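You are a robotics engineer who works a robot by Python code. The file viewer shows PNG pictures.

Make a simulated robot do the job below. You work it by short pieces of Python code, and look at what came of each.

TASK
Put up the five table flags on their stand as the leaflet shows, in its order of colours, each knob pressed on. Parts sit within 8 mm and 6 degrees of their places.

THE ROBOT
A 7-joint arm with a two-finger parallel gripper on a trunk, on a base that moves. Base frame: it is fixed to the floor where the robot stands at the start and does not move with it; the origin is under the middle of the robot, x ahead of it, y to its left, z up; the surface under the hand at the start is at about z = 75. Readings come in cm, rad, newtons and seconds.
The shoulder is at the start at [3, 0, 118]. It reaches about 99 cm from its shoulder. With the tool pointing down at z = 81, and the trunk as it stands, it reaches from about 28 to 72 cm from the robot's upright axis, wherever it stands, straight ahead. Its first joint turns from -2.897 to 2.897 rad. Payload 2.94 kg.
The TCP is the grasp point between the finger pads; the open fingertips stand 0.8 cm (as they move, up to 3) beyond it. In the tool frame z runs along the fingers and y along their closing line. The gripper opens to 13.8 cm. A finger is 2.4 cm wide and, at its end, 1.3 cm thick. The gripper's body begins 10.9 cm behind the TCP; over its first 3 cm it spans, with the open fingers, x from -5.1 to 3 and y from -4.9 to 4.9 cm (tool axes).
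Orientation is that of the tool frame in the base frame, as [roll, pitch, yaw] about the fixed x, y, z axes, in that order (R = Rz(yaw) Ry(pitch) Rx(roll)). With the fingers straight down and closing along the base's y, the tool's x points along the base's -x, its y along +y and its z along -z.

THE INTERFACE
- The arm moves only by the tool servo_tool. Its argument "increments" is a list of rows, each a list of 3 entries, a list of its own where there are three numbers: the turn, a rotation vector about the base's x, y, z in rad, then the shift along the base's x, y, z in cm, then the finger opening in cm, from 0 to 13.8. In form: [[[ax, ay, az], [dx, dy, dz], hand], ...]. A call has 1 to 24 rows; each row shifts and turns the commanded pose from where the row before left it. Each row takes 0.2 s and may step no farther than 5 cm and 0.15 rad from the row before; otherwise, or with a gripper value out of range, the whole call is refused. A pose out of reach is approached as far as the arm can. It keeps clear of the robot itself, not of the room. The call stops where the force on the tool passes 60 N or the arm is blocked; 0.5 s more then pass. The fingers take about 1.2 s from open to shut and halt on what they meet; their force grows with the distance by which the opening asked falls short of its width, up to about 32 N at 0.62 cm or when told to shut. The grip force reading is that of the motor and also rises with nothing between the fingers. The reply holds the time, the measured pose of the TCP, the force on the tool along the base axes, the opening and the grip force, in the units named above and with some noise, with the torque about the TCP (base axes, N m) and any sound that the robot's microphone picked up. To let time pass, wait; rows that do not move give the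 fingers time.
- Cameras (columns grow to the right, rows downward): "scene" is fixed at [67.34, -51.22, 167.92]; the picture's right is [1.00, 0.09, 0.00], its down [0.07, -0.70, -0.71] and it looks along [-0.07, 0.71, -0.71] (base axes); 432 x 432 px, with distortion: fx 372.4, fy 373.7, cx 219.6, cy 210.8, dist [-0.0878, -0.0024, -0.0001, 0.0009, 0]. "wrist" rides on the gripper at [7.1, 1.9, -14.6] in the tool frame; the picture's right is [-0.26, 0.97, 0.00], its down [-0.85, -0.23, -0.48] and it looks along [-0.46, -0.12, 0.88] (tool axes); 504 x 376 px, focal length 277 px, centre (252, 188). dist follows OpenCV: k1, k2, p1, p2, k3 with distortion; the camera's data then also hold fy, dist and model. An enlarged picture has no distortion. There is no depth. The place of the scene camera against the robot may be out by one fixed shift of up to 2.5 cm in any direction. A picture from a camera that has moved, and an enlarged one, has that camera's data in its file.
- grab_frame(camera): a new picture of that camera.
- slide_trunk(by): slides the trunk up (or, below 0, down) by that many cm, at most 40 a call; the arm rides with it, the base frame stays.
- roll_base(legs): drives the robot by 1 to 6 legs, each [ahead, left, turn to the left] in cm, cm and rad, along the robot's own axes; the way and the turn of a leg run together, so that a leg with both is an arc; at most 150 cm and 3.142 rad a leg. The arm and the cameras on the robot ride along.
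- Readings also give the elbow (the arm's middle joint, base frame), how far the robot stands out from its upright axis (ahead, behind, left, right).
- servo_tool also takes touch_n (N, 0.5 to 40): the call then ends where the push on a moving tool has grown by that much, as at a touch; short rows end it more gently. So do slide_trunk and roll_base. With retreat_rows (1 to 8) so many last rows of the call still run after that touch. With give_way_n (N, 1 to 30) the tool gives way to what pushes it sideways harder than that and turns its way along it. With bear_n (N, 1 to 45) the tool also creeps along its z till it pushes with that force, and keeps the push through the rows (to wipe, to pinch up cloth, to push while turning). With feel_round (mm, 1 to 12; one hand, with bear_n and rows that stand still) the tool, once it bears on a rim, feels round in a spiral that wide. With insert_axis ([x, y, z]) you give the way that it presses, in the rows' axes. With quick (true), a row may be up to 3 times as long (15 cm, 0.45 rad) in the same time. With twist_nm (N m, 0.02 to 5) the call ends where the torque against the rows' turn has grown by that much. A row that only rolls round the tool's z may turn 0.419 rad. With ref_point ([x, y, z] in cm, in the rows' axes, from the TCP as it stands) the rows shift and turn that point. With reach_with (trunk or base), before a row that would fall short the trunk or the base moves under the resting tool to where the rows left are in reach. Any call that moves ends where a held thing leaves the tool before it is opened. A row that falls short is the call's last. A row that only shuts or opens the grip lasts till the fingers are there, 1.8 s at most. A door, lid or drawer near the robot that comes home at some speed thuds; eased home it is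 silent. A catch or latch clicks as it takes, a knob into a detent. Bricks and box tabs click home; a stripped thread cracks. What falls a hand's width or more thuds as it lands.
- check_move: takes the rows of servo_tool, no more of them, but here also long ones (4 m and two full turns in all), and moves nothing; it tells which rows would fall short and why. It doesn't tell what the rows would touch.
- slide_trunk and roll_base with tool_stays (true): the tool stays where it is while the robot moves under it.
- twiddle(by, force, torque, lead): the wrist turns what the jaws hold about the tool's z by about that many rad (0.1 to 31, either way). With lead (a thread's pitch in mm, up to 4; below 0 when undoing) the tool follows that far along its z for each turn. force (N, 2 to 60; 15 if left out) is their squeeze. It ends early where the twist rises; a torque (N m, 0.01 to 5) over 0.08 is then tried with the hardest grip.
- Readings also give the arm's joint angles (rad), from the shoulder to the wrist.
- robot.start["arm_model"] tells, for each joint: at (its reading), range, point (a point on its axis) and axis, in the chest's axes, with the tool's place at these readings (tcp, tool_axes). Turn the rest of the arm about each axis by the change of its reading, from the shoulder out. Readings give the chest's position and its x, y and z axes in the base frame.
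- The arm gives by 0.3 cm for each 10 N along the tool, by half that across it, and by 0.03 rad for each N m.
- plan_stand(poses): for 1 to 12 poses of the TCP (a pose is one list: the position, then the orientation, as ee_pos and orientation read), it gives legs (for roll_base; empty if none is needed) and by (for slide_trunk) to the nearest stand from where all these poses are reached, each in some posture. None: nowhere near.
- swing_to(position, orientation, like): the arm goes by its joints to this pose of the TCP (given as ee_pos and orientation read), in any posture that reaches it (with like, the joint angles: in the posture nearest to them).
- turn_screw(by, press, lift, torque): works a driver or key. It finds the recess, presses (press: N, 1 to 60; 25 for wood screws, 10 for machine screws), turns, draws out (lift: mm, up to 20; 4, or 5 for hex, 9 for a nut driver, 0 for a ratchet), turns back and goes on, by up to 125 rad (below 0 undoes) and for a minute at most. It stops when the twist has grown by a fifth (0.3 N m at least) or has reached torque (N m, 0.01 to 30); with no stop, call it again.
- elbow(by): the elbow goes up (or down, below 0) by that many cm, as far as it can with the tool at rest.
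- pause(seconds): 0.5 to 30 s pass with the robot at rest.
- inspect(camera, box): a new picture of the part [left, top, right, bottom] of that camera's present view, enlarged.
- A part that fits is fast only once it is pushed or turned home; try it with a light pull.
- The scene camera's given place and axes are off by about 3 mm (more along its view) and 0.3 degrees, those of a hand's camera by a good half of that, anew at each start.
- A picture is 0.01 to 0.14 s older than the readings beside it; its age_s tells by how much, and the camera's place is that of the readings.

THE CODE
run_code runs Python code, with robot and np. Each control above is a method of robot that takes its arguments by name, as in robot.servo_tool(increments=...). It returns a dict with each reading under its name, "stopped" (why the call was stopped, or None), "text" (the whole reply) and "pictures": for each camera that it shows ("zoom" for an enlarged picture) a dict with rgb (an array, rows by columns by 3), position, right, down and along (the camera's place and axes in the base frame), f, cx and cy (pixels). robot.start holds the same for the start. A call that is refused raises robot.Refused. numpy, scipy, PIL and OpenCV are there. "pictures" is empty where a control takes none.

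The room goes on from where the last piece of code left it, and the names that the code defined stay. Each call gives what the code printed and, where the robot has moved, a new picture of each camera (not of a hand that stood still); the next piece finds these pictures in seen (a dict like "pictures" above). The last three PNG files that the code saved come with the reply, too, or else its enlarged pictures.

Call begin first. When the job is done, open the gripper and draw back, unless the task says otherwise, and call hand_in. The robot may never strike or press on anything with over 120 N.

Request:
begin()

```text
The code runs in /workdir/runs/start0.
t: 0.0
ee_pos: [42.2, 9.32, 111.62]
orientation: [-3.14, 0.001, 3.14]
force: [-0.3, 0.0, -0.2]
moment: [-0.03, 0.01, 0.0]
opening: 13.8
finger_force: 0.0
joint angles: [-0.3, 0.134, -0.073, 1.953, 0.012, 1.054, 0.223]
elbow: [11.14, 2.25, 153.43]
trunk travel left (down, up): [-40.0, 5.4]
robot x, y, heading: [-0.18, -0.28, 0.001]
stands out: [47.3, 28.3, 28.3, 28.3]
chest position: [0.02, -0.16, 117.91]
chest axes: [[1.0, 0.0, 0.0], [0.0, 1.0, 0.0], [0.0, 0.0, 1.0]]
at 0 s; pictures: scene, wrist
```

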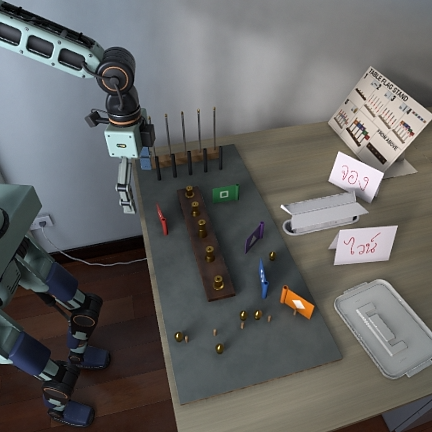

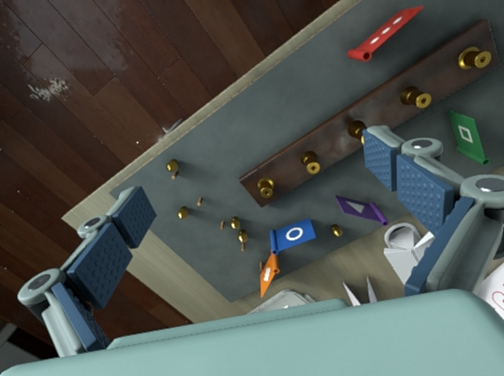

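```python
from PIL import Image
print(robot.start.keys())
for k,v in robot.start['pictures'].items(): print(k,{a:(b if a!='rgb' else b.shape) for a,b in v.items()})
print(robot.start['arm_model'])
r=robot.inspect(camera='scene',box=[322,60,432,180]); print(r['text']); print(r['pictures']['zoom']['rgb'].shape)
r=robot.inspect(camera='scene',box=[130,95,270,235])
r=robot.inspect(camera='scene',box=[160,210,330,380])
```

```text
dict_keys(['stopped', 'text', 't', 'ee_pos', 'orientation', 'force', 'moment', 'opening', 'finger_force', 'joint angles', 'elbow', 'trunk travel left (down, up)', 'robot x, y, heading', 'stands out', 'chest position', 'chest axes', 'pictures', 'arm_model'])
scene {'position': array([ 67.34, -51.22, 167.92]), 'right': array([0.9956, 0.0937, 0.    ]), 'down': array([ 0.0661, -0.7025, -0.7086]), 'along': array([-0.0664,  0.7055, -0.7056]), 'f': 372.4, 'cx': 219.6, 'cy': 210.8, 'fy': 373.7, 'dist': array([-0.0878, -0.0024, -0.0001,  0.0009,  0.    ]), 'model': 'radial', 'age_s': 0.082, 'rgb': (432, 432, 3)}
wrist {'position': array([ 35.2 ,  11.35, 126.28]), 'right': array([0.2619, 0.9651, 0.0012]), 'down': array([ 0.8488, -0.2309,  0.4757]), 'along': array([ 0.4593, -0.1236, -0.8797]), 'f': 276.8, 'cx': 252.0, 'cy': 188.0, 'age_s': 0.034, 'rgb': (376, 504, 3)}
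{'at': [-0.30089, 0.13456, -0.07295, 1.95372, 0.01152, 1.05366, 0.2227], 'range': [[-2.86234, 2.86234], [-1.46608, 2.05949], [-2.56563, 2.56563], [0.03491, 2.56563], [-2.86234, 2.86234], [-2.00713, 2.00713], [-3.00197, 3.00197]], 'point': [[3.0, 0.0, -14.0], [3.0, 0.0, 0.0], [4.38, 0.43, 10.7], [10.91, 2.19, 35.22], [22.05, 4.76, 32.65], [42.23, 9.33, 20.89], [42.22, 9.33, 13.89]], 'axis': [[0.0, 0.0, -1.0], [-0.2963, 0.9551, 0.0], [0.1281, 0.0397, 0.991], [-0.2265, 0.974, -0.0098], [0.8478, 0.1922, -0.4944], [-0.2209, 0.9753, 0.0003], [-0.0001, 0.0003, -1.0]], 'slides': [False, False, False, False, False, False, False], 'tcp': [42.22, 9.34, -6.31], 'tool_axes': [[-1.0, 0.0, 0.0001], [0.0, 1.0, 0.0003], [-0.0001, 0.0003, -1.0]]}
3.41 times; it has an f, cx and cy of its own
(432, 432, 3)
at 0 s; pictures: 002_zoom.png, 003_zoom.png, 004_zoom.png
```

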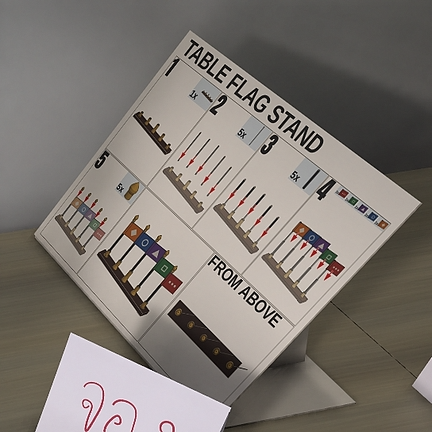

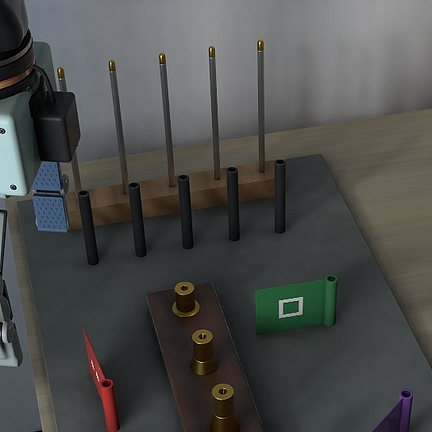

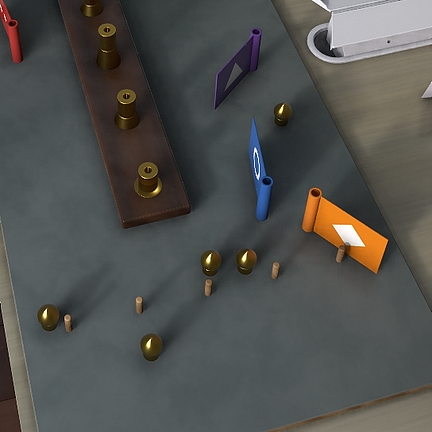

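```python
import cv2
def zoom(cam,box,name=None,scale=2):
    r=robot.inspect(camera=cam,box=box); p=r['pictures']['zoom']
    if name:
        im=Image.fromarray(p['rgb']); im=im.resize((int(im.width*scale),int(im.height*scale)),Image.LANCZOS); im.save(name)
    return p
z1=zoom('scene',[345,65,405,125],'a.png')
z2=zoom('scene',[375,90,432,147],'b.png')
z3=zoom('scene',[330,105,400,175],'c.png')
```

```text
at 0 s; pictures: a.png, b.png, c.png
```

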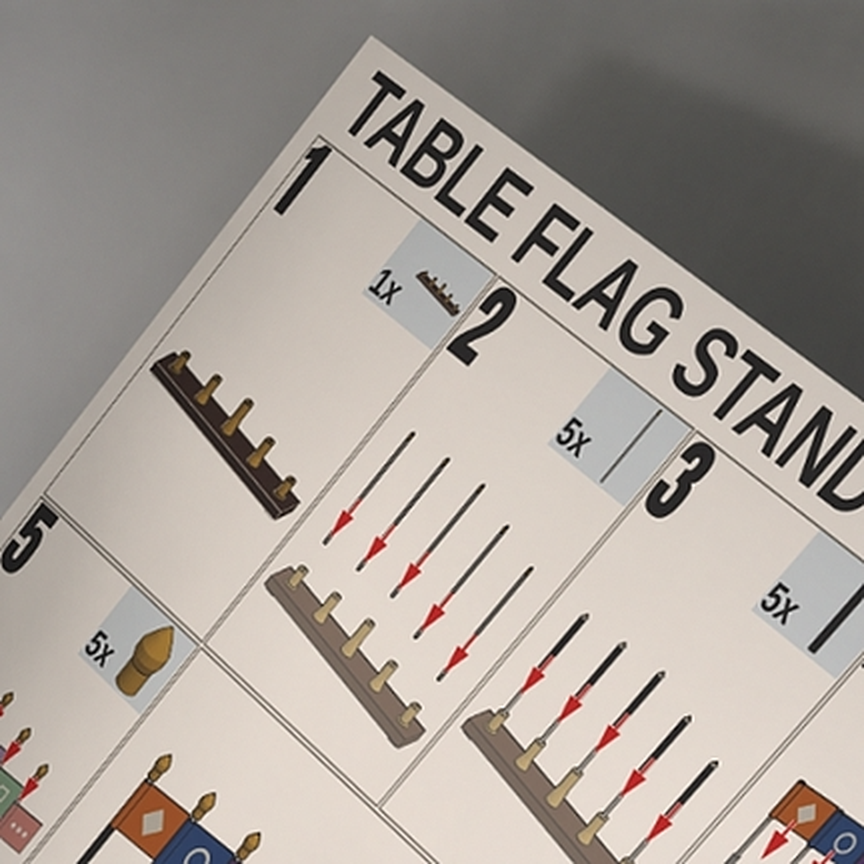

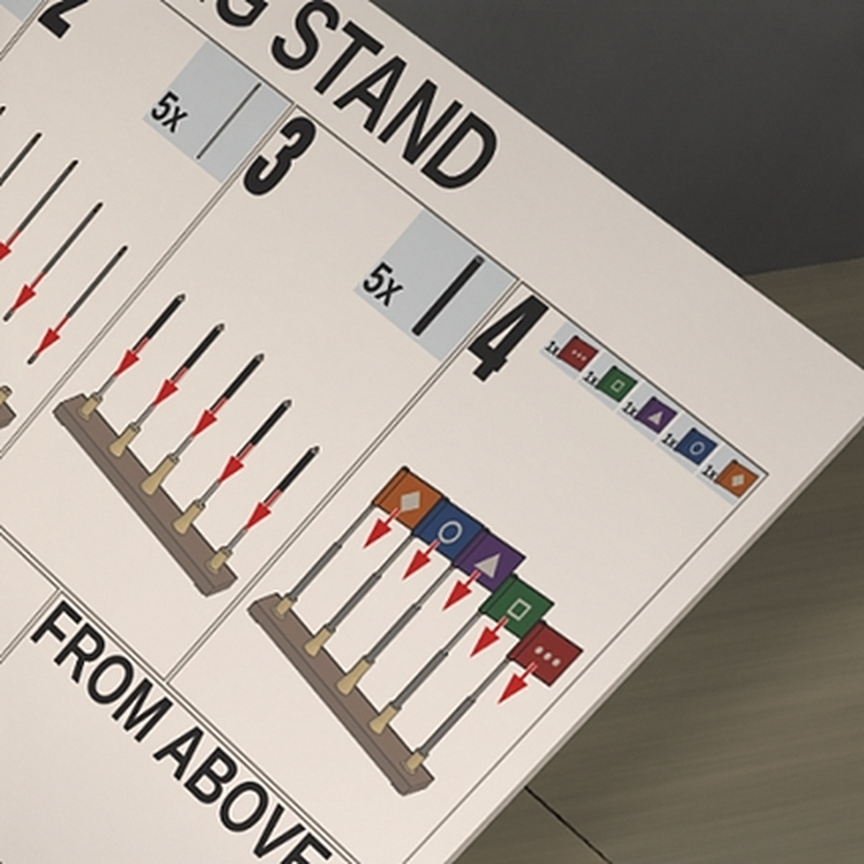

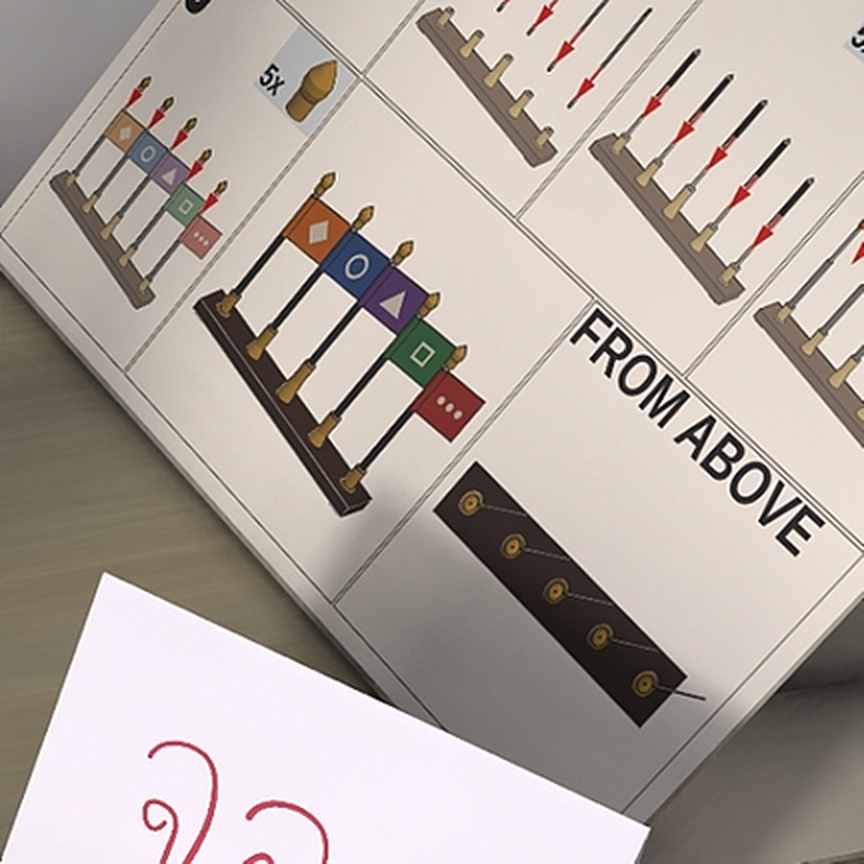

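```python
from scipy.spatial.transform import Rotation as Rot
np.set_printoptions(precision=3,suppress=True,linewidth=160)
def ray(p,u,v):
    if 'dist' in p and p.get('dist') is not None and np.any(np.array(p['dist'])!=0):
        K=np.array([[p['f'],0,p['cx']],[0,p.get('fy',p['f']),p['cy']],[0,0,1]])
        x,y=cv2.undistortPoints(np.array([[[u,v]]],float),K,np.array(p['dist'],float))[0,0]
    else:
        x=(u-p['cx'])/p['f']; y=(v-p['cy'])/p.get('fy',p['f'])
    d=x*np.array(p['right'])+y*np.array(p['down'])+np.array(p['along'])
    return np.array(p['position'],float),d/np.linalg.norm(d)
def onz(p,u,v,z):
    o,d=ray(p,u,v); return o+d*(z-o[2])/d[2]
def proj(p,X):
    X=np.asarray(X,float)-np.array(p['position'])
    z=X@np.array(p['along']); x=X@np.array(p['right'])/z; y=X@np.array(p['down'])/z
    if 'dist' in p and p.get('dist') is not None:
        k1,k2,p1,p2,k3=p['dist']; r2=x*x+y*y; s=1+k1*r2+k2*r2**2+k3*r2**3
        x,y=x*s+2*p1*x*y+p2*(r2+2*x*x), y*s+p1*(r2+2*y*y)+2*p2*x*y
    return np.stack([p['cx']+p['f']*x,p['cy']+p.get('fy',p['f'])*y],-1)
def tri(obs):
    A=np.zeros((3,3));b=np.zeros(3);rs=[]
    for p,u,v in obs:
        o,d=ray(p,u,v);M=np.eye(3)-np.outer(d,d);A+=M;b+=M@o;rs.append((o,M))
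    X=np.linalg.solve(A,b)
    return X,[round(float(np.linalg.norm(M@(X-o))),3) for o,M in rs]
S0=robot.start['pictures']['scene'];W0=robot.start['pictures']['wrist']
print({k:v for k,v in z3.items() if k!='rgb'})
for n,(u,v) in dict(sA=(218,283),sB=(210,256),sC=(202,231),sD=(196,212),sE=(189,194),red=(166,234),green=(237,199),purple=(260,237),blue=(263,296),orange=(282,301),k1=(179,340),k2=(219,352),k3=(242,318),k4=(257,318),k5=(272,259),sl1=(158,180),sl5=(221,169),rack=(150,170),rack2=(218,158)).items():
    print(n,onz(S0,u,v,75))
print(tri([(S0,218.5,278),(W0,265,190)]),tri([(S0,189.5,188),(W0,482,60)]))
# rectify the leaflet
L=zoom('scene',[322,60,432,180])
```

```text
{'position': array([ 67.34, -51.22, 167.92]), 'right': array([0.996, 0.094, 0.   ]), 'down': array([ 0.066, -0.703, -0.709]), 'along': array([-0.066,  0.706, -0.706]), 'f': 2164.5, 'cx': -647.1, 'cy': 635.7, 'age_s': 0.082}
sA [60.956 11.491 75.   ]
sB [57.465 21.337 75.   ]
sC [53.612 31.601 75.   ]
sD [50.365 40.312 75.   ]
sE [46.477 49.38  75.   ]
red [41.813 29.127 75.   ]
green [64.353 48.343 75.   ]
purple [73.045 30.753 75.   ]
blue [74.339  8.23  75.   ]
orange [79.795  7.042 75.   ]
k1 [52.406 -7.442 75.   ]
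k2 [63.264 -9.711 75.   ]
k3 [68.664  0.637 75.   ]
k4 [72.794  1.008 75.   ]
k5 [76.97  21.953 75.   ]
sl1 [33.285 56.209 75.   ]
sl5 [56.944 65.181 75.   ]
rack [28.774 61.982 75.   ]
rack2 [55.05  72.281 75.   ]
(array([60.608,  7.859, 81.53 ]), [1.086, 1.086]) (array([47.336, 44.144, 81.662]), [0.875, 0.875])
at 0 s; pictures: 008_zoom.png
```

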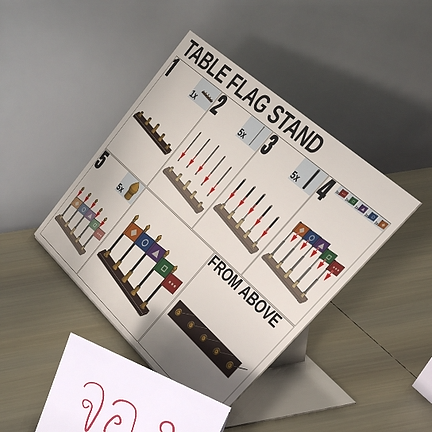

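```python
def d2(p,u,v): return ray(p,(u+0.5)/2-0.5,(v+0.5)/2-0.5)[1]
TL=d2(z1,319,136);TR=d2(z2,767,474);ML=d2(z1,46,495);BL=d2(z3,3,235)
T3=d2(z2,520,282);M3=d2(z2,168,679);B2=d2(z3,333,604);M2b=d2(z3,597,302);T1=d2(z1,497,277);B1=d2(z3,125,370)
def nrm(a): return a/np.linalg.norm(a)
def vp(lines):
    N=np.array([nrm(np.cross(a,b)) for a,b in lines]); u,s,vt=np.linalg.svd(N); print(s); return vt[-1]
h=vp([(TL,TR),(ML,M3),(BL,B2)]); v=vp([(TL,BL),(T3,M3),(M2b,B2),(T1,B1)])
if h@(TR-TL)<0:h=-h
if v@(BL-TL)<0:v=-v
print(h,v,np.degrees(np.arccos(h@v)))
v2=nrm(v-h*(h@v)/2); h2=nrm(h-v*(h@v)/2)
n=nrm(np.cross(h,v)); o=np.array(S0['position'])
P0=o+TL*140
def onpl(d): return o+d*((P0-o)@n)/(d@n)
W=np.linalg.norm(onpl(TR)-P0);H=np.linalg.norm(onpl(BL)-P0);print(W,H)
def rect(p,x0,x1,y0,y1,s):
    xs=np.arange(x0,x1,1/s);ys=np.arange(y0,y1,1/s);X,Y=np.meshgrid(xs,ys)
    P=P0+X[...,None]*h+Y[...,None]*v; uv=proj(p,P.reshape(-1,3)).reshape(X.shape+(2,)).astype(np.float32)
    return cv2.remap(p['rgb'],uv[...,0],uv[...,1],cv2.INTER_CUBIC)
Image.fromarray(rect(L,-1,W+1,-3,H+1,35)).save('a.png')
z4=zoom('scene',[360,135,395,170])
Image.fromarray(rect(z4,W*0.55,W,H*0.5,H,80)).save('b.png')
z5=zoom('scene',[342,114,377,149])
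Image.fromarray(rect(z5,W*0.22,W*0.63,H*0.5,H,80)).save('c.png')
```

```text
[1.726 0.149 0.004]
[1.997 0.105 0.006]
[ 0.342 -0.94   0.008] [-0.454 -0.137 -0.88 ] 91.92543009593086
31.819851330476126 20.714422435548784
at 0 s; pictures: a.png, b.png, c.png
```

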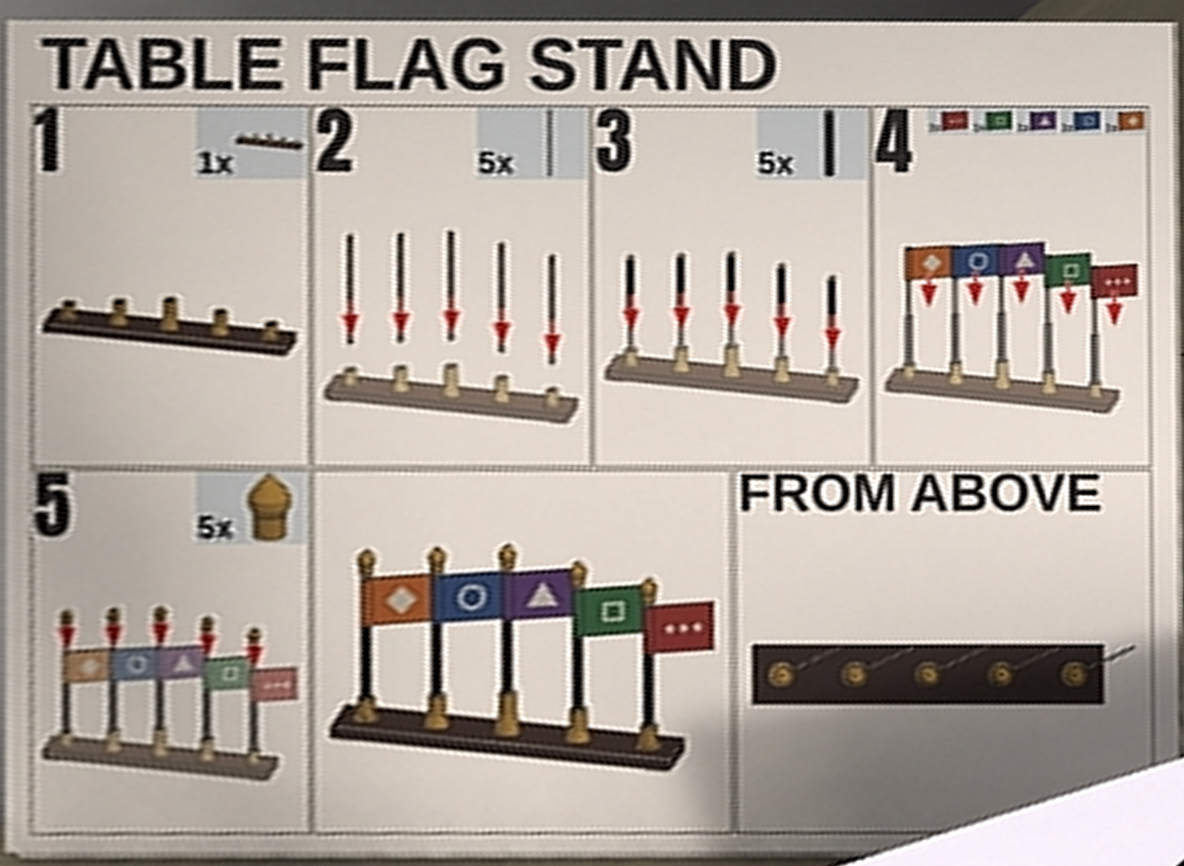

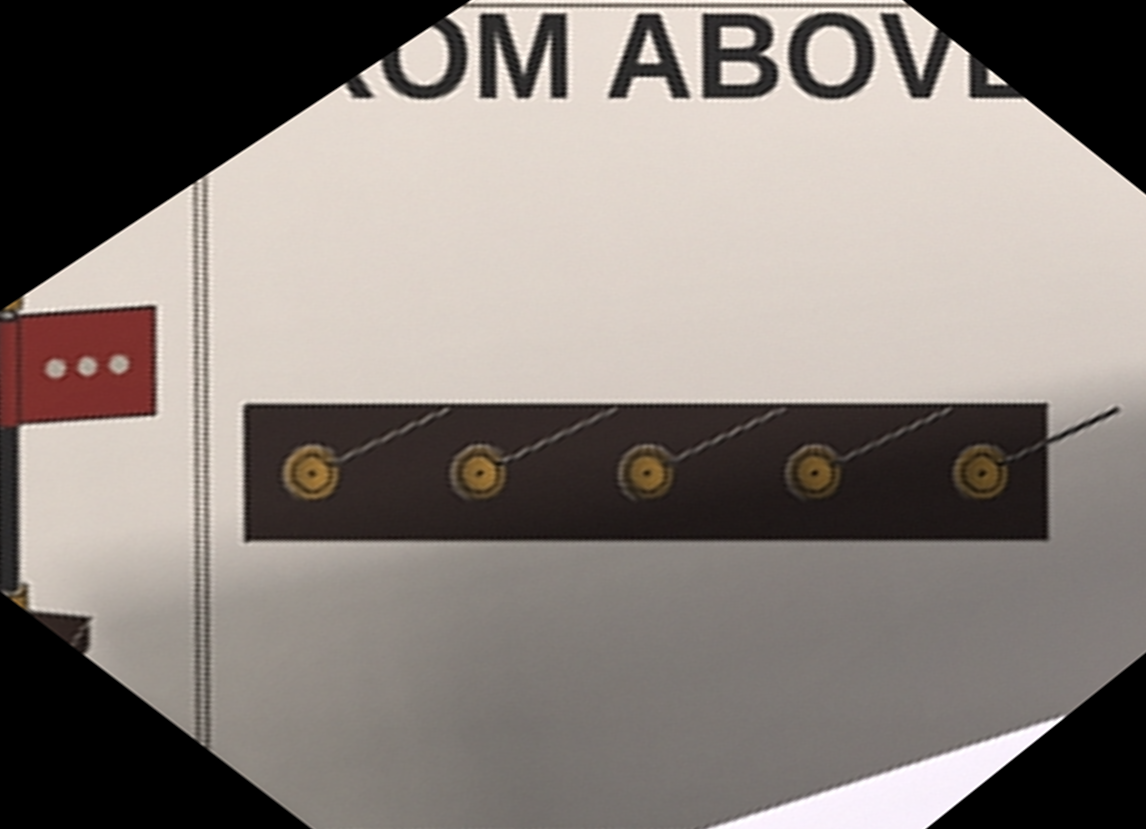

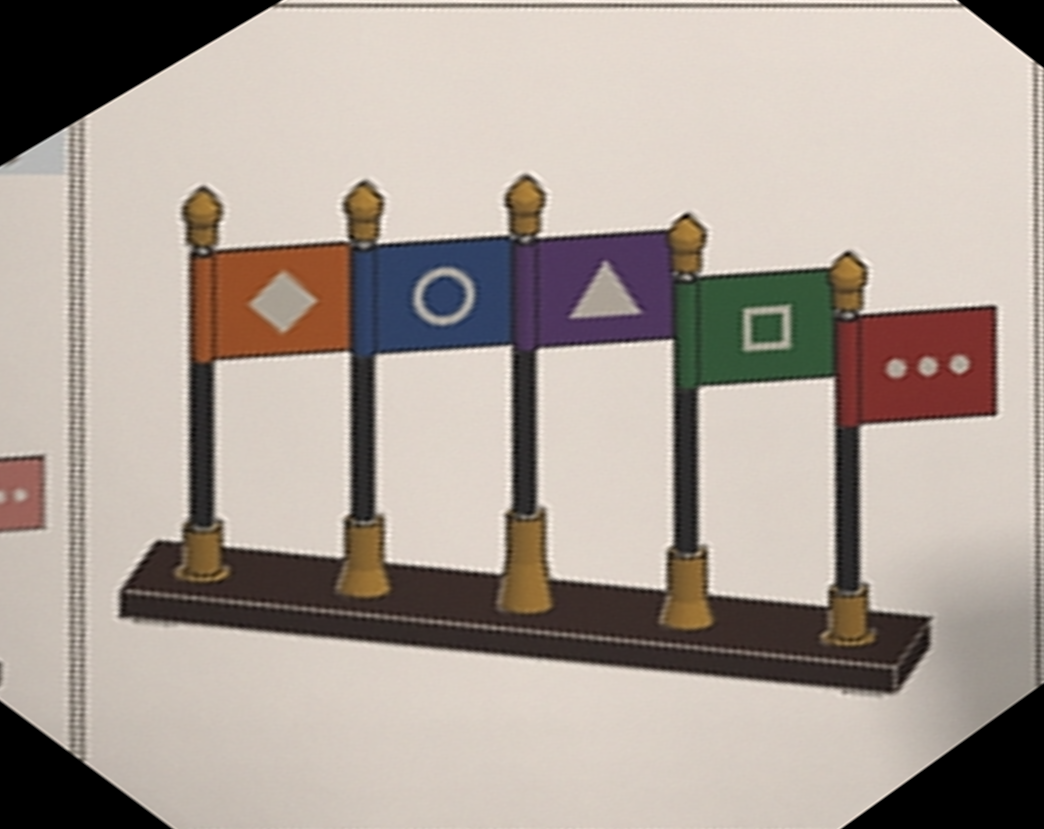

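```python
def RM(r): return Rot.from_euler('xyz',r['orientation']).as_matrix()
def Rdown(yaw):  # yaw 0: as at the start (camera behind, looks toward +x)
    return Rot.from_euler('z',yaw).as_matrix()@np.diag([-1.,1,-1])
for i in range(4):
    r=robot.pause(seconds=0.5); print(r['ee_pos'],r['orientation'],r['force'],r['joint angles'],r['robot x, y, heading'])
r=robot.grab_frame(camera='wrist'); print(r.keys(), r['text']); print({k:v for k,v in r['pictures']['wrist'].items() if k!='rgb'})
for uv in [(140,175),(180,425),(175,400),(340,358),(232,145)]: print(onz(S0,*uv,75))
a=zoom('wrist',[150,140,300,300],'a.png'); print(a['rgb'].shape,a['f'])
b=zoom('wrist',[330,0,504,180],'b.png')
```

```text
[42.21, 9.33, 111.62] [-3.14, 0.001, 3.14] [0.6, -1.1, 0.5] [-0.3, 0.134, -0.073, 1.953, 0.012, 1.054, 0.223] [-0.18, -0.28, 0.001]
[42.2, 9.32, 111.62] [-3.14, 0.001, 3.14] [0.6, 0.4, -0.9] [-0.3, 0.134, -0.073, 1.953, 0.012, 1.054, 0.223] [-0.18, -0.28, 0.001]
[42.2, 9.32, 111.62] [-3.14, 0.001, 3.14] [-1.2, 0.0, 0.0] [-0.3, 0.134, -0.073, 1.953, 0.012, 1.054, 0.223] [-0.18, -0.28, 0.001]
[42.2, 9.32, 111.62] [-3.14, 0.001, 3.14] [0.2, -1.3, 0.9] [-0.3, 0.134, -0.073, 1.953, 0.012, 1.054, 0.223] [-0.18, -0.28, 0.001]
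dict_keys(['stopped', 'text', 'taken', 'pictures']) taken
{'position': array([ 35.2 ,  11.35, 126.28]), 'right': array([0.262, 0.965, 0.001]), 'down': array([ 0.849, -0.231,  0.476]), 'along': array([ 0.459, -0.124, -0.88 ]), 'f': 276.8, 'cx': 252.0, 'cy': 188.0, 'age_s': 0.034}
[25.536 58.56  75.   ]
[ 56.029 -28.19   75.   ]
[ 53.955 -22.755  75.   ]
[94.488 -8.757 75.   ]
[60.16  82.065 75.   ]
(376, 504, 3) 650.4
at 2 s; pictures: scene, wrist, a.png, b.png
```

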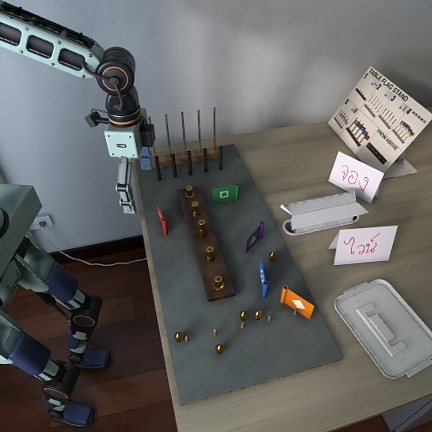

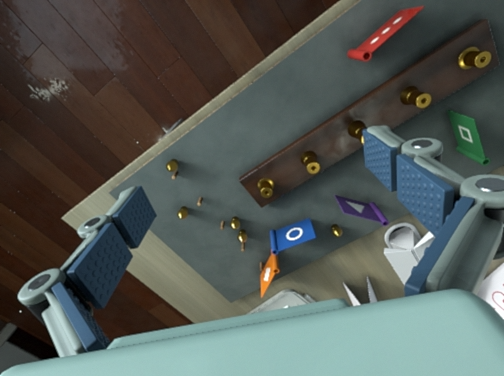

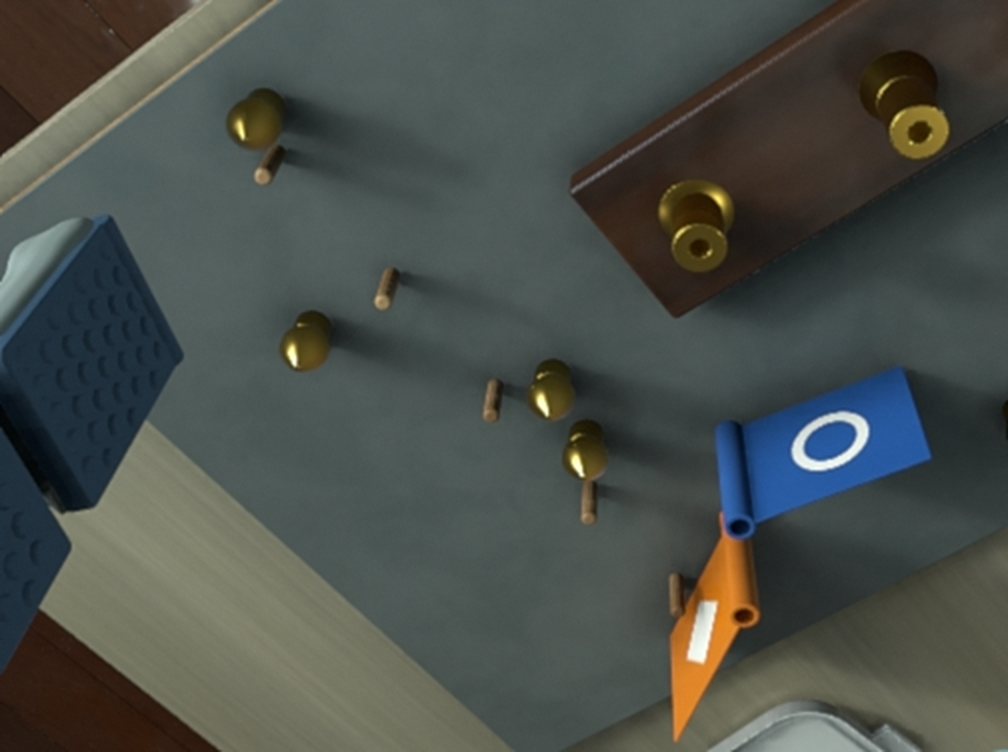

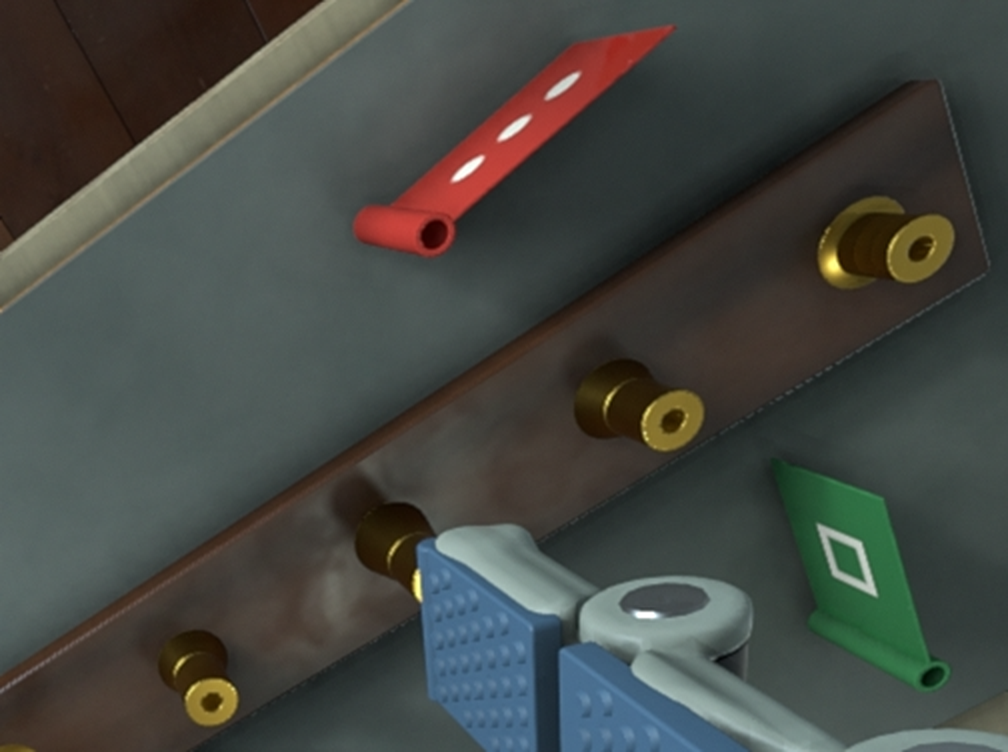

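```python
print(onz(S0,60,250,0),onz(S0,140,238,0),onz(S0,330,122,75))
r=robot.roll_base(legs=[[0,25,0],[0,0,0.338]]); print(r['text'])
```

```text
[-38.893  75.458   0.   ] [ 6.269 89.33   0.   ] [104.923 105.521  75.   ]
t: 6.0
ee_pos: [36.85, 47.8, 111.79]
orientation: [3.141, -0.001, -2.805]
force: [0.5, -0.5, -0.4]
moment: [-0.04, 0.0, 0.03]
opening: 13.8
finger_force: 0.1
joint angles: [-0.302, 0.134, -0.073, 1.953, 0.01, 1.054, 0.223]
elbow: [9.57, 30.79, 153.18]
trunk travel left (down, up): [-40.0, 5.4]
robot x, y, heading: [-0.14, 24.68, 0.339]
stands out: [47.3, 28.3, 28.3, 28.3]
chest position: [0.04, 24.99, 118.09]
chest axes: [[0.9437, 0.3309, -0.0001], [-0.3309, 0.9437, 0.0001], [0.0001, -0.0001, 1.0]]
at 6 s; pictures: scene, wrist
```

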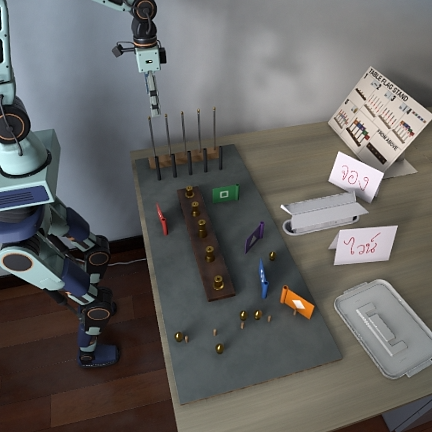

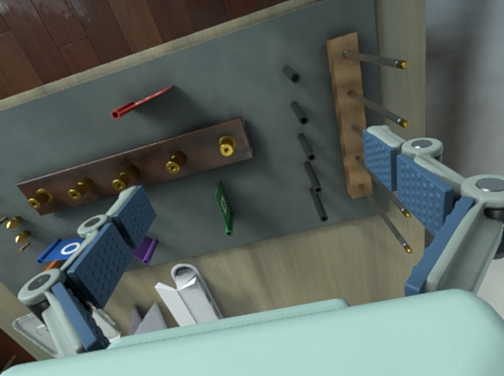

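```python
class St: pass
st=St(); st.r=r
def now():
    st.r=robot.pause(seconds=0.5); return st.r
def pose():
    return np.array(st.r['ee_pos'],float),RM(st.r)
def rows_to(p0,R0,p1,R1,op,step=3.0,astep=0.12,ease=True):
    dp=np.array(p1,float)-p0; rv=Rot.from_matrix(R1@R0.T).as_rotvec()
    n=int(max(1,np.ceil(np.linalg.norm(dp)/step),np.ceil(np.linalg.norm(rv)/astep)))
    return [[list(map(float,rv/n)),list(map(float,dp/n)),float(op)] for _ in range(n)]
st.op=13.8
def run(rows,**kw):
    for i in range(0,len(rows),24):
        st.r=robot.servo_tool(increments=rows[i:i+24],**kw)
        if st.r['stopped']: print('STOP:',st.r['stopped']); break
    return st.r
def go(p=None,R=None,op=None,step=3.0,astep=0.12,**kw):
    p0,R0=pose()
    if op is not None: st.op=op
    rows=rows_to(p0,R0,p0 if p is None else p,R0 if R is None else R,st.op,step,astep)
    return run(rows,**kw)
def show():
    r=st.r; p,R=pose(); e=Rot.from_matrix(R@np.diag([-1.,1,-1])).as_euler('xyz',degrees=True)
    print('t',r['t'],'p',p,'rpy°',e,'F',r['force'],'M',r['moment'],'op',r['opening'],'ff',r['finger_force'],'q',r['joint angles'], r.get('sound',''))
W1=seen['wrist']
a=zoom('wrist',[270,20,430,140],'a.png')
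b=zoom('wrist',[280,140,440,260],'b.png')
c=zoom('scene',[140,100,230,190],'c.png')
```

```text
at 6 s; pictures: a.png, b.png, c.png
```

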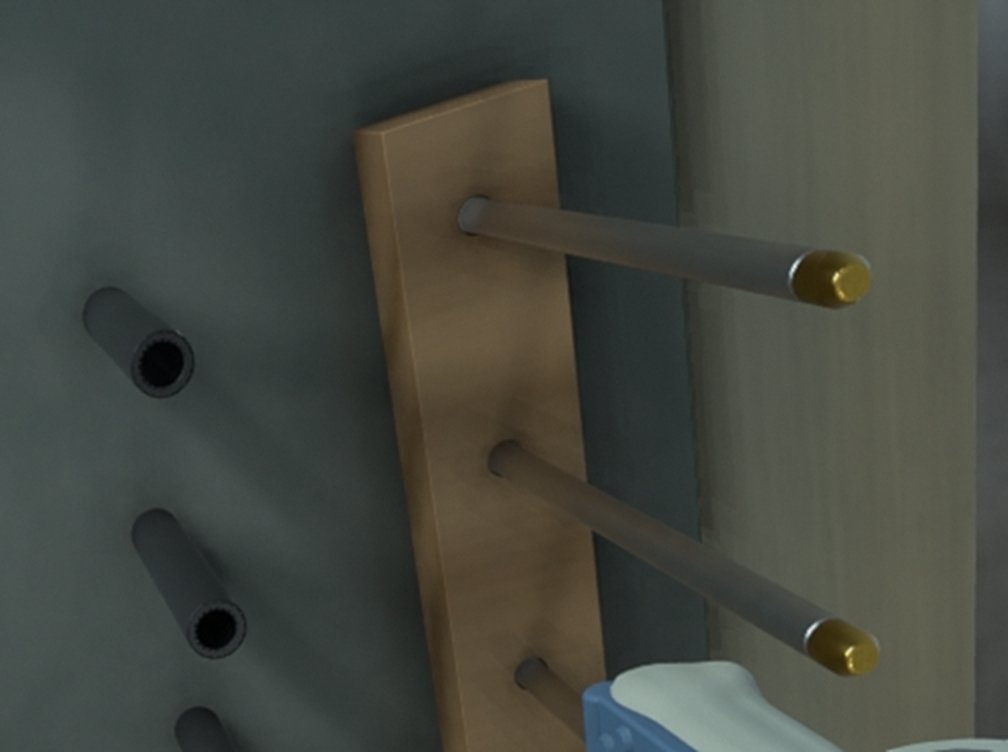

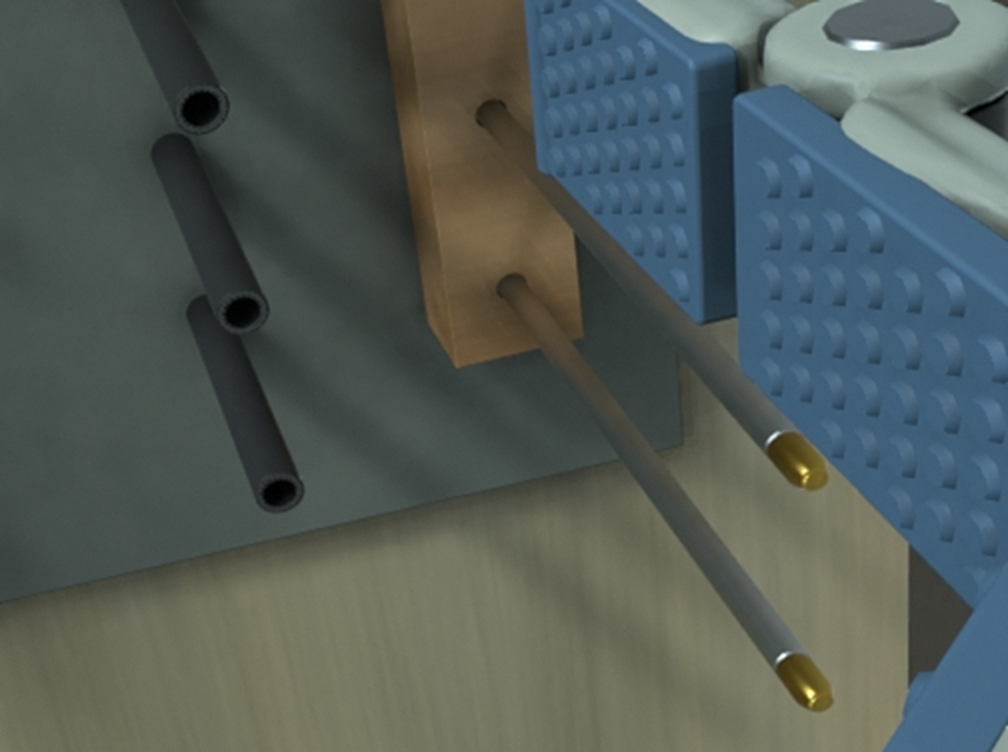

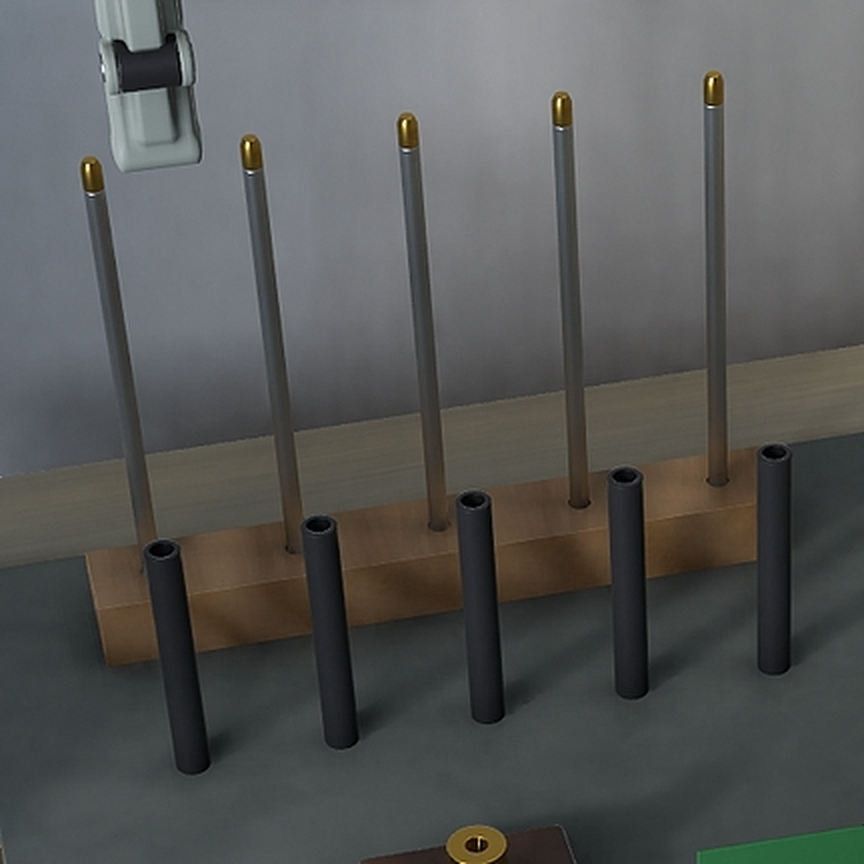

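```python
# nominal camera mount from the start data
r0=robot.start; Rt=RM(r0); pt=np.array(r0['ee_pos'])
Cm=Rt.T@(W0['position']-pt); Rm=Rt.T@np.stack([W0['right'],W0['down'],W0['along']],1); print(Cm,Rm)
def camnow(cam):
    if cam=='scene': return S0
    p,R=pose(); A=R@Rm
    return dict(position=p+R@Cm,right=A[:,0],down=A[:,1],along=A[:,2],f=276.8,cx=252.,cy=188.)
def zat(cam,X,mag=6):
    c=camnow(cam); u,v=proj(c,X); Wd,Hd=(504,376) if cam=='wrist' else (432,432)
    if not(5<u<Wd-5 and 5<v<Hd-5): return None
    w,hh=Wd/mag,Hd/mag
    l=min(max(u-w/2,0),Wd-w); t=min(max(v-hh/2,0),Hd-hh)
    p=robot.inspect(camera=cam,box=[int(round(l)),int(round(t)),int(round(l+w)),int(round(t+hh))])['pictures']['zoom']
    p['cam']=cam; p['tcp'],p['Rt']=pose(); return p
def topview(p,X,half=2.0,s=60):
    xs=np.arange(-half,half,1/s);A,B=np.meshgrid(xs,xs)
    P=np.stack([X[0]+A,X[1]-B,np.full_like(A,X[2])],-1); uv=proj(p,P.reshape(-1,3)).reshape(A.shape+(2,)).astype(np.float32)
    return cv2.remap(p['rgb'],uv[...,0],uv[...,1],cv2.INTER_CUBIC)
def sheet(ims,name,cols=5):
    hh=max(i.shape[0] for i in ims);w=max(i.shape[1] for i in ims);rows=(len(ims)+cols-1)//cols
    out=np.zeros((rows*hh,min(cols,len(ims))*w,3),np.uint8)
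    for k,i in enumerate(ims): out[k//cols*hh:k//cols*hh+i.shape[0],k%cols*w:k%cols*w+i.shape[1]]=i
    Image.fromarray(out).save(name)
SA,e=tri([(W0,265.5,190.3),(W1,33,202)]);print(SA,e)
SB,e=tri([(W0,312.5,164.5),(W1,74,194)]);print(SB,e)
SD,e=tri([(W0,423,100.5),(W1,172,167)]);print(SD,e)
SE,e=tri([(W0,482,59.5),(W1,227,150)]);print(SE,e)
print(tri([(c,91/2,160/2),(a,848/2,282/2)]),tri([(c,713/2,75/2),(b,820/2,700/2)]))
print(tri([(c,162/2,549/2),(a,163/2,364/2)]),tri([(c,774/2,452/2),(b,280/2,492/2)]))
```

```text
[  6.989   1.995 -14.67 ] [[-0.26  -0.85  -0.459]
 [ 0.966 -0.23  -0.121]
 [-0.002 -0.474  0.88 ]]
[60.146  7.281 80.799] [0.055, 0.055]
[56.759 16.524 82.149] [0.213, 0.213]
[50.327 34.773 82.076] [0.021, 0.021]
[47.054 44.134 80.42 ] [0.055, 0.055]
(array([31.254, 61.346, 99.428]), [0.611, 0.611]) (array([53.489, 70.591, 98.375]), [0.796, 0.796])
(array([34.242, 53.5  , 87.859]), [0.546, 0.546]) (array([56.513, 62.055, 87.234]), [0.782, 0.782])
at 6 s; pictures: none, as the robot has not moved
```

```python
TH=np.radians(19.6); U=np.array([np.cos(TH),np.sin(TH),0]); Wv=np.array([-np.sin(TH),np.cos(TH),0]); Z=np.array([0,0,1.])
SOCK=np.array([SA+(SE-SA)*i/4 for i in range(5)]); SOCK[:,2]=[80.6,82.1,83.6,82.1,80.6]
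views=[]
def survey(p,yaw):
    go(p,Rdown(TH+np.radians(yaw))); now(); show()
    d={i:zat('wrist',SOCK[i]) for i in range(5)}
    views.append(d); return d
C=SOCK[2].copy(); C[2]=0
survey(C+Z*108,0)
survey(C+Z*108+Wv*4,85)
survey(C+Z*108-Wv*4,-85)
survey(C+Z*97-Wv*10,-85)
survey(C+Z*97-Wv*10,0)
survey(C+Z*97-Wv*5,85)
ims=[]
for d in views:
    for i in range(5): ims.append(topview(d[i],SOCK[i],2,50) if d[i] else np.zeros((200,200,3),np.uint8))
sheet(ims,'a.png')
```

```text
t 8.9 p [ 53.51  25.55 107.86] rpy° [-0.034 -0.057 19.343] F [-0.3, -0.4, 0.7] M [-0.05, 0.0, 0.01] op 13.8 ff 0.1 q [0.166, 0.45, -0.237, 1.639, 0.117, 1.066, -0.436] 
t 12.5 p [ 52.27  29.49 108.01] rpy° [ -0.034  -0.057 104.943] F [0.2, -0.2, -0.3] M [-0.03, -0.01, 0.0] op 13.8 ff 0.0 q [0.325, 0.41, 0.077, 1.684, -0.033, 1.049, -1.731] 
t 18.8 p [ 54.9   22.11 108.01] rpy° [  0.206   0.172 -65.122] F [-0.9, 0.3, 0.7] M [0.02, -0.03, 0.0] op 13.8 ff 0.0 q [0.017, 0.534, -0.55, 1.574, 0.302, 1.119, 0.834] 
t 20.8 p [57.09 16.39 96.89] rpy° [ -0.034  -0.344 -65.408] F [-0.4, 0.1, 0.1] M [-0.03, 0.0, -0.01] op 13.8 ff 0.0 q [0.18, 0.747, -0.485, 1.557, 0.396, 0.935, 0.689] 
t 24.2 p [56.94 16.18 97.18] rpy° [-0.435  0.057 19.228] F [0.4, -0.2, -0.2] M [0.01, 0.01, 0.02] op 13.8 ff 0.2 q [0.421, 0.691, -0.134, 1.56, 0.103, 0.894, -0.588] 
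t 27.7 p [55.32 20.83 96.82] rpy° [  0.149   0.286 104.885] F [0.4, 0.1, 0.5] M [0.01, 0.0, -0.04] op 13.8 ff 0.0 q [0.597, 0.653, 0.229, 1.655, -0.19, 0.859, -1.782]
at 28 s; pictures: scene, wrist, a.png
```

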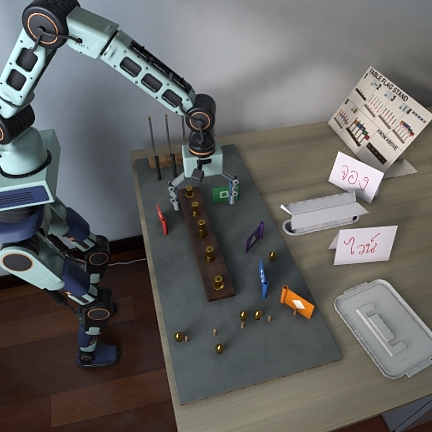

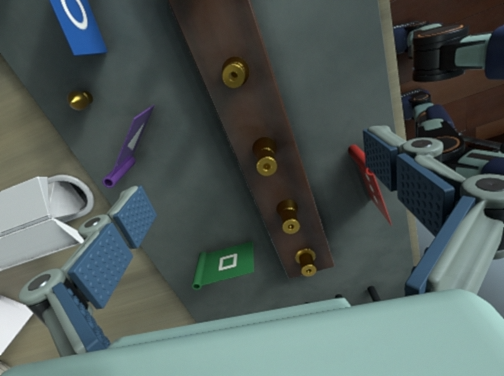

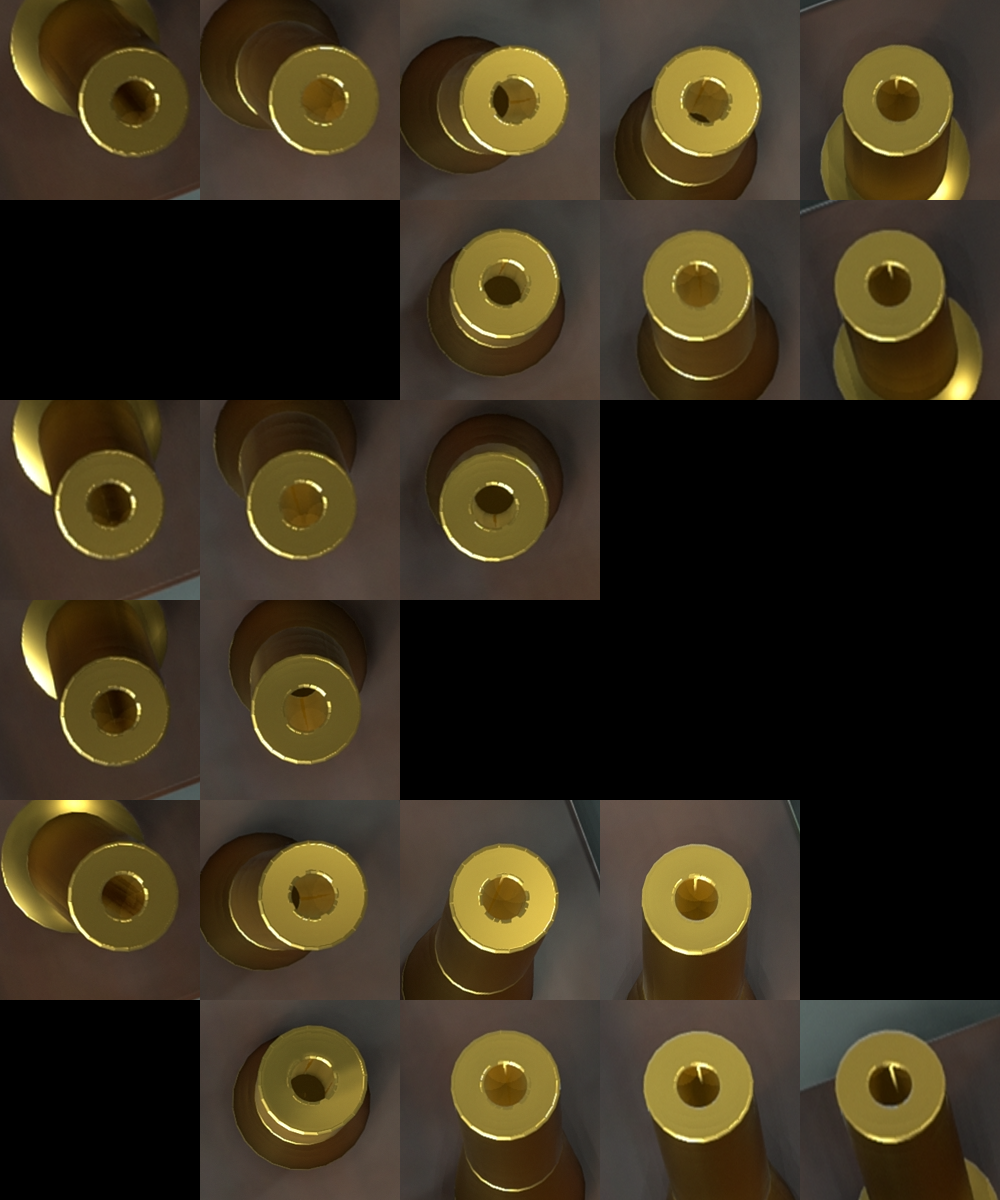

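```python
from scipy.optimize import least_squares,minimize
from scipy import ndimage as ndi
def fitcirc(im,rad,s,c0=None,search=0.9,sign=-1,dr=0.04,gray=None):
    # rad in cm; sign -1: bright inside. returns centre (px), radius(cm), rms
    g=im.astype(float).sum(2)/3 if gray is None else gray
    g=ndi.gaussian_filter(g,1.0); gy,gx=np.gradient(g); n=g.shape[0]
    th=np.linspace(0,2*np.pi,90,endpoint=False); cs,sn=np.cos(th),np.sin(th)
    def samp(a,x,y): return ndi.map_coordinates(a,[y,x],order=1,mode='nearest')
    if c0 is None: c0=np.array([n/2,n/2])
    gs=np.arange(-search*s,search*s+1,1.5); A,B=np.meshgrid(gs+c0[0],gs+c0[1])
    x=A[...,None]+rad*s*cs;y=B[...,None]+rad*s*sn
    sc=np.clip(sign*(samp(gx,x,y)*cs+samp(gy,x,y)*sn),-3,6).mean(-1); k=np.unravel_index(sc.argmax(),sc.shape); c=np.array([A[k],B[k]]); R=rad*s
    for it in range(3):
        rr=R+np.arange(-dr*s-1,dr*s+1.01,0.1); x=c[0]+rr[None]*cs[:,None]; y=c[1]+rr[None]*sn[:,None]
        e=sign*(samp(gx,x,y)*cs[:,None]+samp(gy,x,y)*sn[:,None]); j=e.argmax(1); ok=(j>0)&(j<len(rr)-1)
        px=x[np.arange(90),j][ok];py=y[np.arange(90),j][ok]
        f=least_squares(lambda q:np.hypot(px-q[0],py-q[1])-q[2],[c[0],c[1],R],loss='soft_l1',f_scale=0.5); c=f.x[:2];R=f.x[2]
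    return c,R/s,float(np.sqrt(np.mean(f.fun**2))/s)
def circ3(p,X,rad,half=2.0,s=50,**kw):
    im=topview(p,X,half,s); c,R,e=fitcirc(im,rad,s,**kw)
    P=np.array([X[0]-half+c[0]/s,X[1]+half-c[1]/s,X[2]])
    im=im.copy(); cv2.circle(im,(int(c[0]*16),int(c[1]*16)),int(R*s*16),(255,0,255),1,cv2.LINE_AA,4)
    return P,R,e,im
obs=[];ims=[]
for k,d in enumerate(views):
    for i in range(5):
        if d[i]:
            P,R_,e,im=circ3(d[i],SOCK[i],1.08); ims.append(im); obs.append((k,i,d[i],proj(d[i],P),R_)); print(k,i,P,round(R_,3),round(e,3))
sheet(ims,'a.png')
def camax(p): return np.stack([p['right'],p['down'],p['along']],1)
for d in views:
    p=[v for v in d.values() if v][0]; print(p['Rt'].T@(p['position']-p['tcp']), np.degrees(Rot.from_matrix(Rm.T@p['Rt'].T@camax(p)).as_rotvec()))
```

```text
0 0 [60.807  7.245 80.6  ] 1.091 0.011
0 1 [57.334 16.494 82.1  ] 1.091 0.009
0 2 [53.847 25.696 83.6  ] 1.073 0.019
0 3 [50.424 34.877 82.1  ] 1.075 0.017
0 4 [46.998 44.14  80.6  ] 1.102 0.012
1 2 [53.676 26.035 83.6  ] 1.085 0.01
1 3 [50.267 35.22  82.1  ] 1.095 0.012
1 4 [46.834 44.434 80.6  ] 1.106 0.01
2 0 [60.317  7.198 80.6  ] 1.08 0.012
2 1 [56.89  16.403 82.1  ] 1.086 0.008
2 2 [53.46  25.573 83.6  ] 1.085 0.008
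3 0 [60.42   7.068 80.6  ] 1.083 0.012
3 1 [56.973 16.314 82.1  ] 1.087 0.007
4 0 [60.598  7.353 80.6  ] 1.096 0.009
4 1 [57.093 16.573 82.1  ] 1.066 0.021
4 2 [53.646 25.712 83.6  ] 1.059 0.021
4 3 [50.244 34.948 82.1  ] 1.101 0.011
5 1 [57.107 16.896 82.1  ] 1.094 0.015
5 2 [53.696 26.013 83.6  ] 1.091 0.011
5 3 [50.279 35.202 82.1  ] 1.101 0.011
5 4 [46.848 44.435 80.6  ] 1.107 0.014
[  6.947   1.926 -14.668] [-0.003 -0.139  0.012]
[  6.918   1.862 -14.478] [-0.129 -0.169  0.018]
[  7.08    1.992 -14.522] [-0.192 -0.218 -0.142]
[  7.056   1.897 -14.824] [-0.103 -0.246 -0.093]
[  7.216   1.956 -14.588] [-0.145 -0.104 -0.025]
[  6.887   1.808 -14.651] [-0.021 -0.053  0.08 ]
at 28 s; pictures: a.png
```

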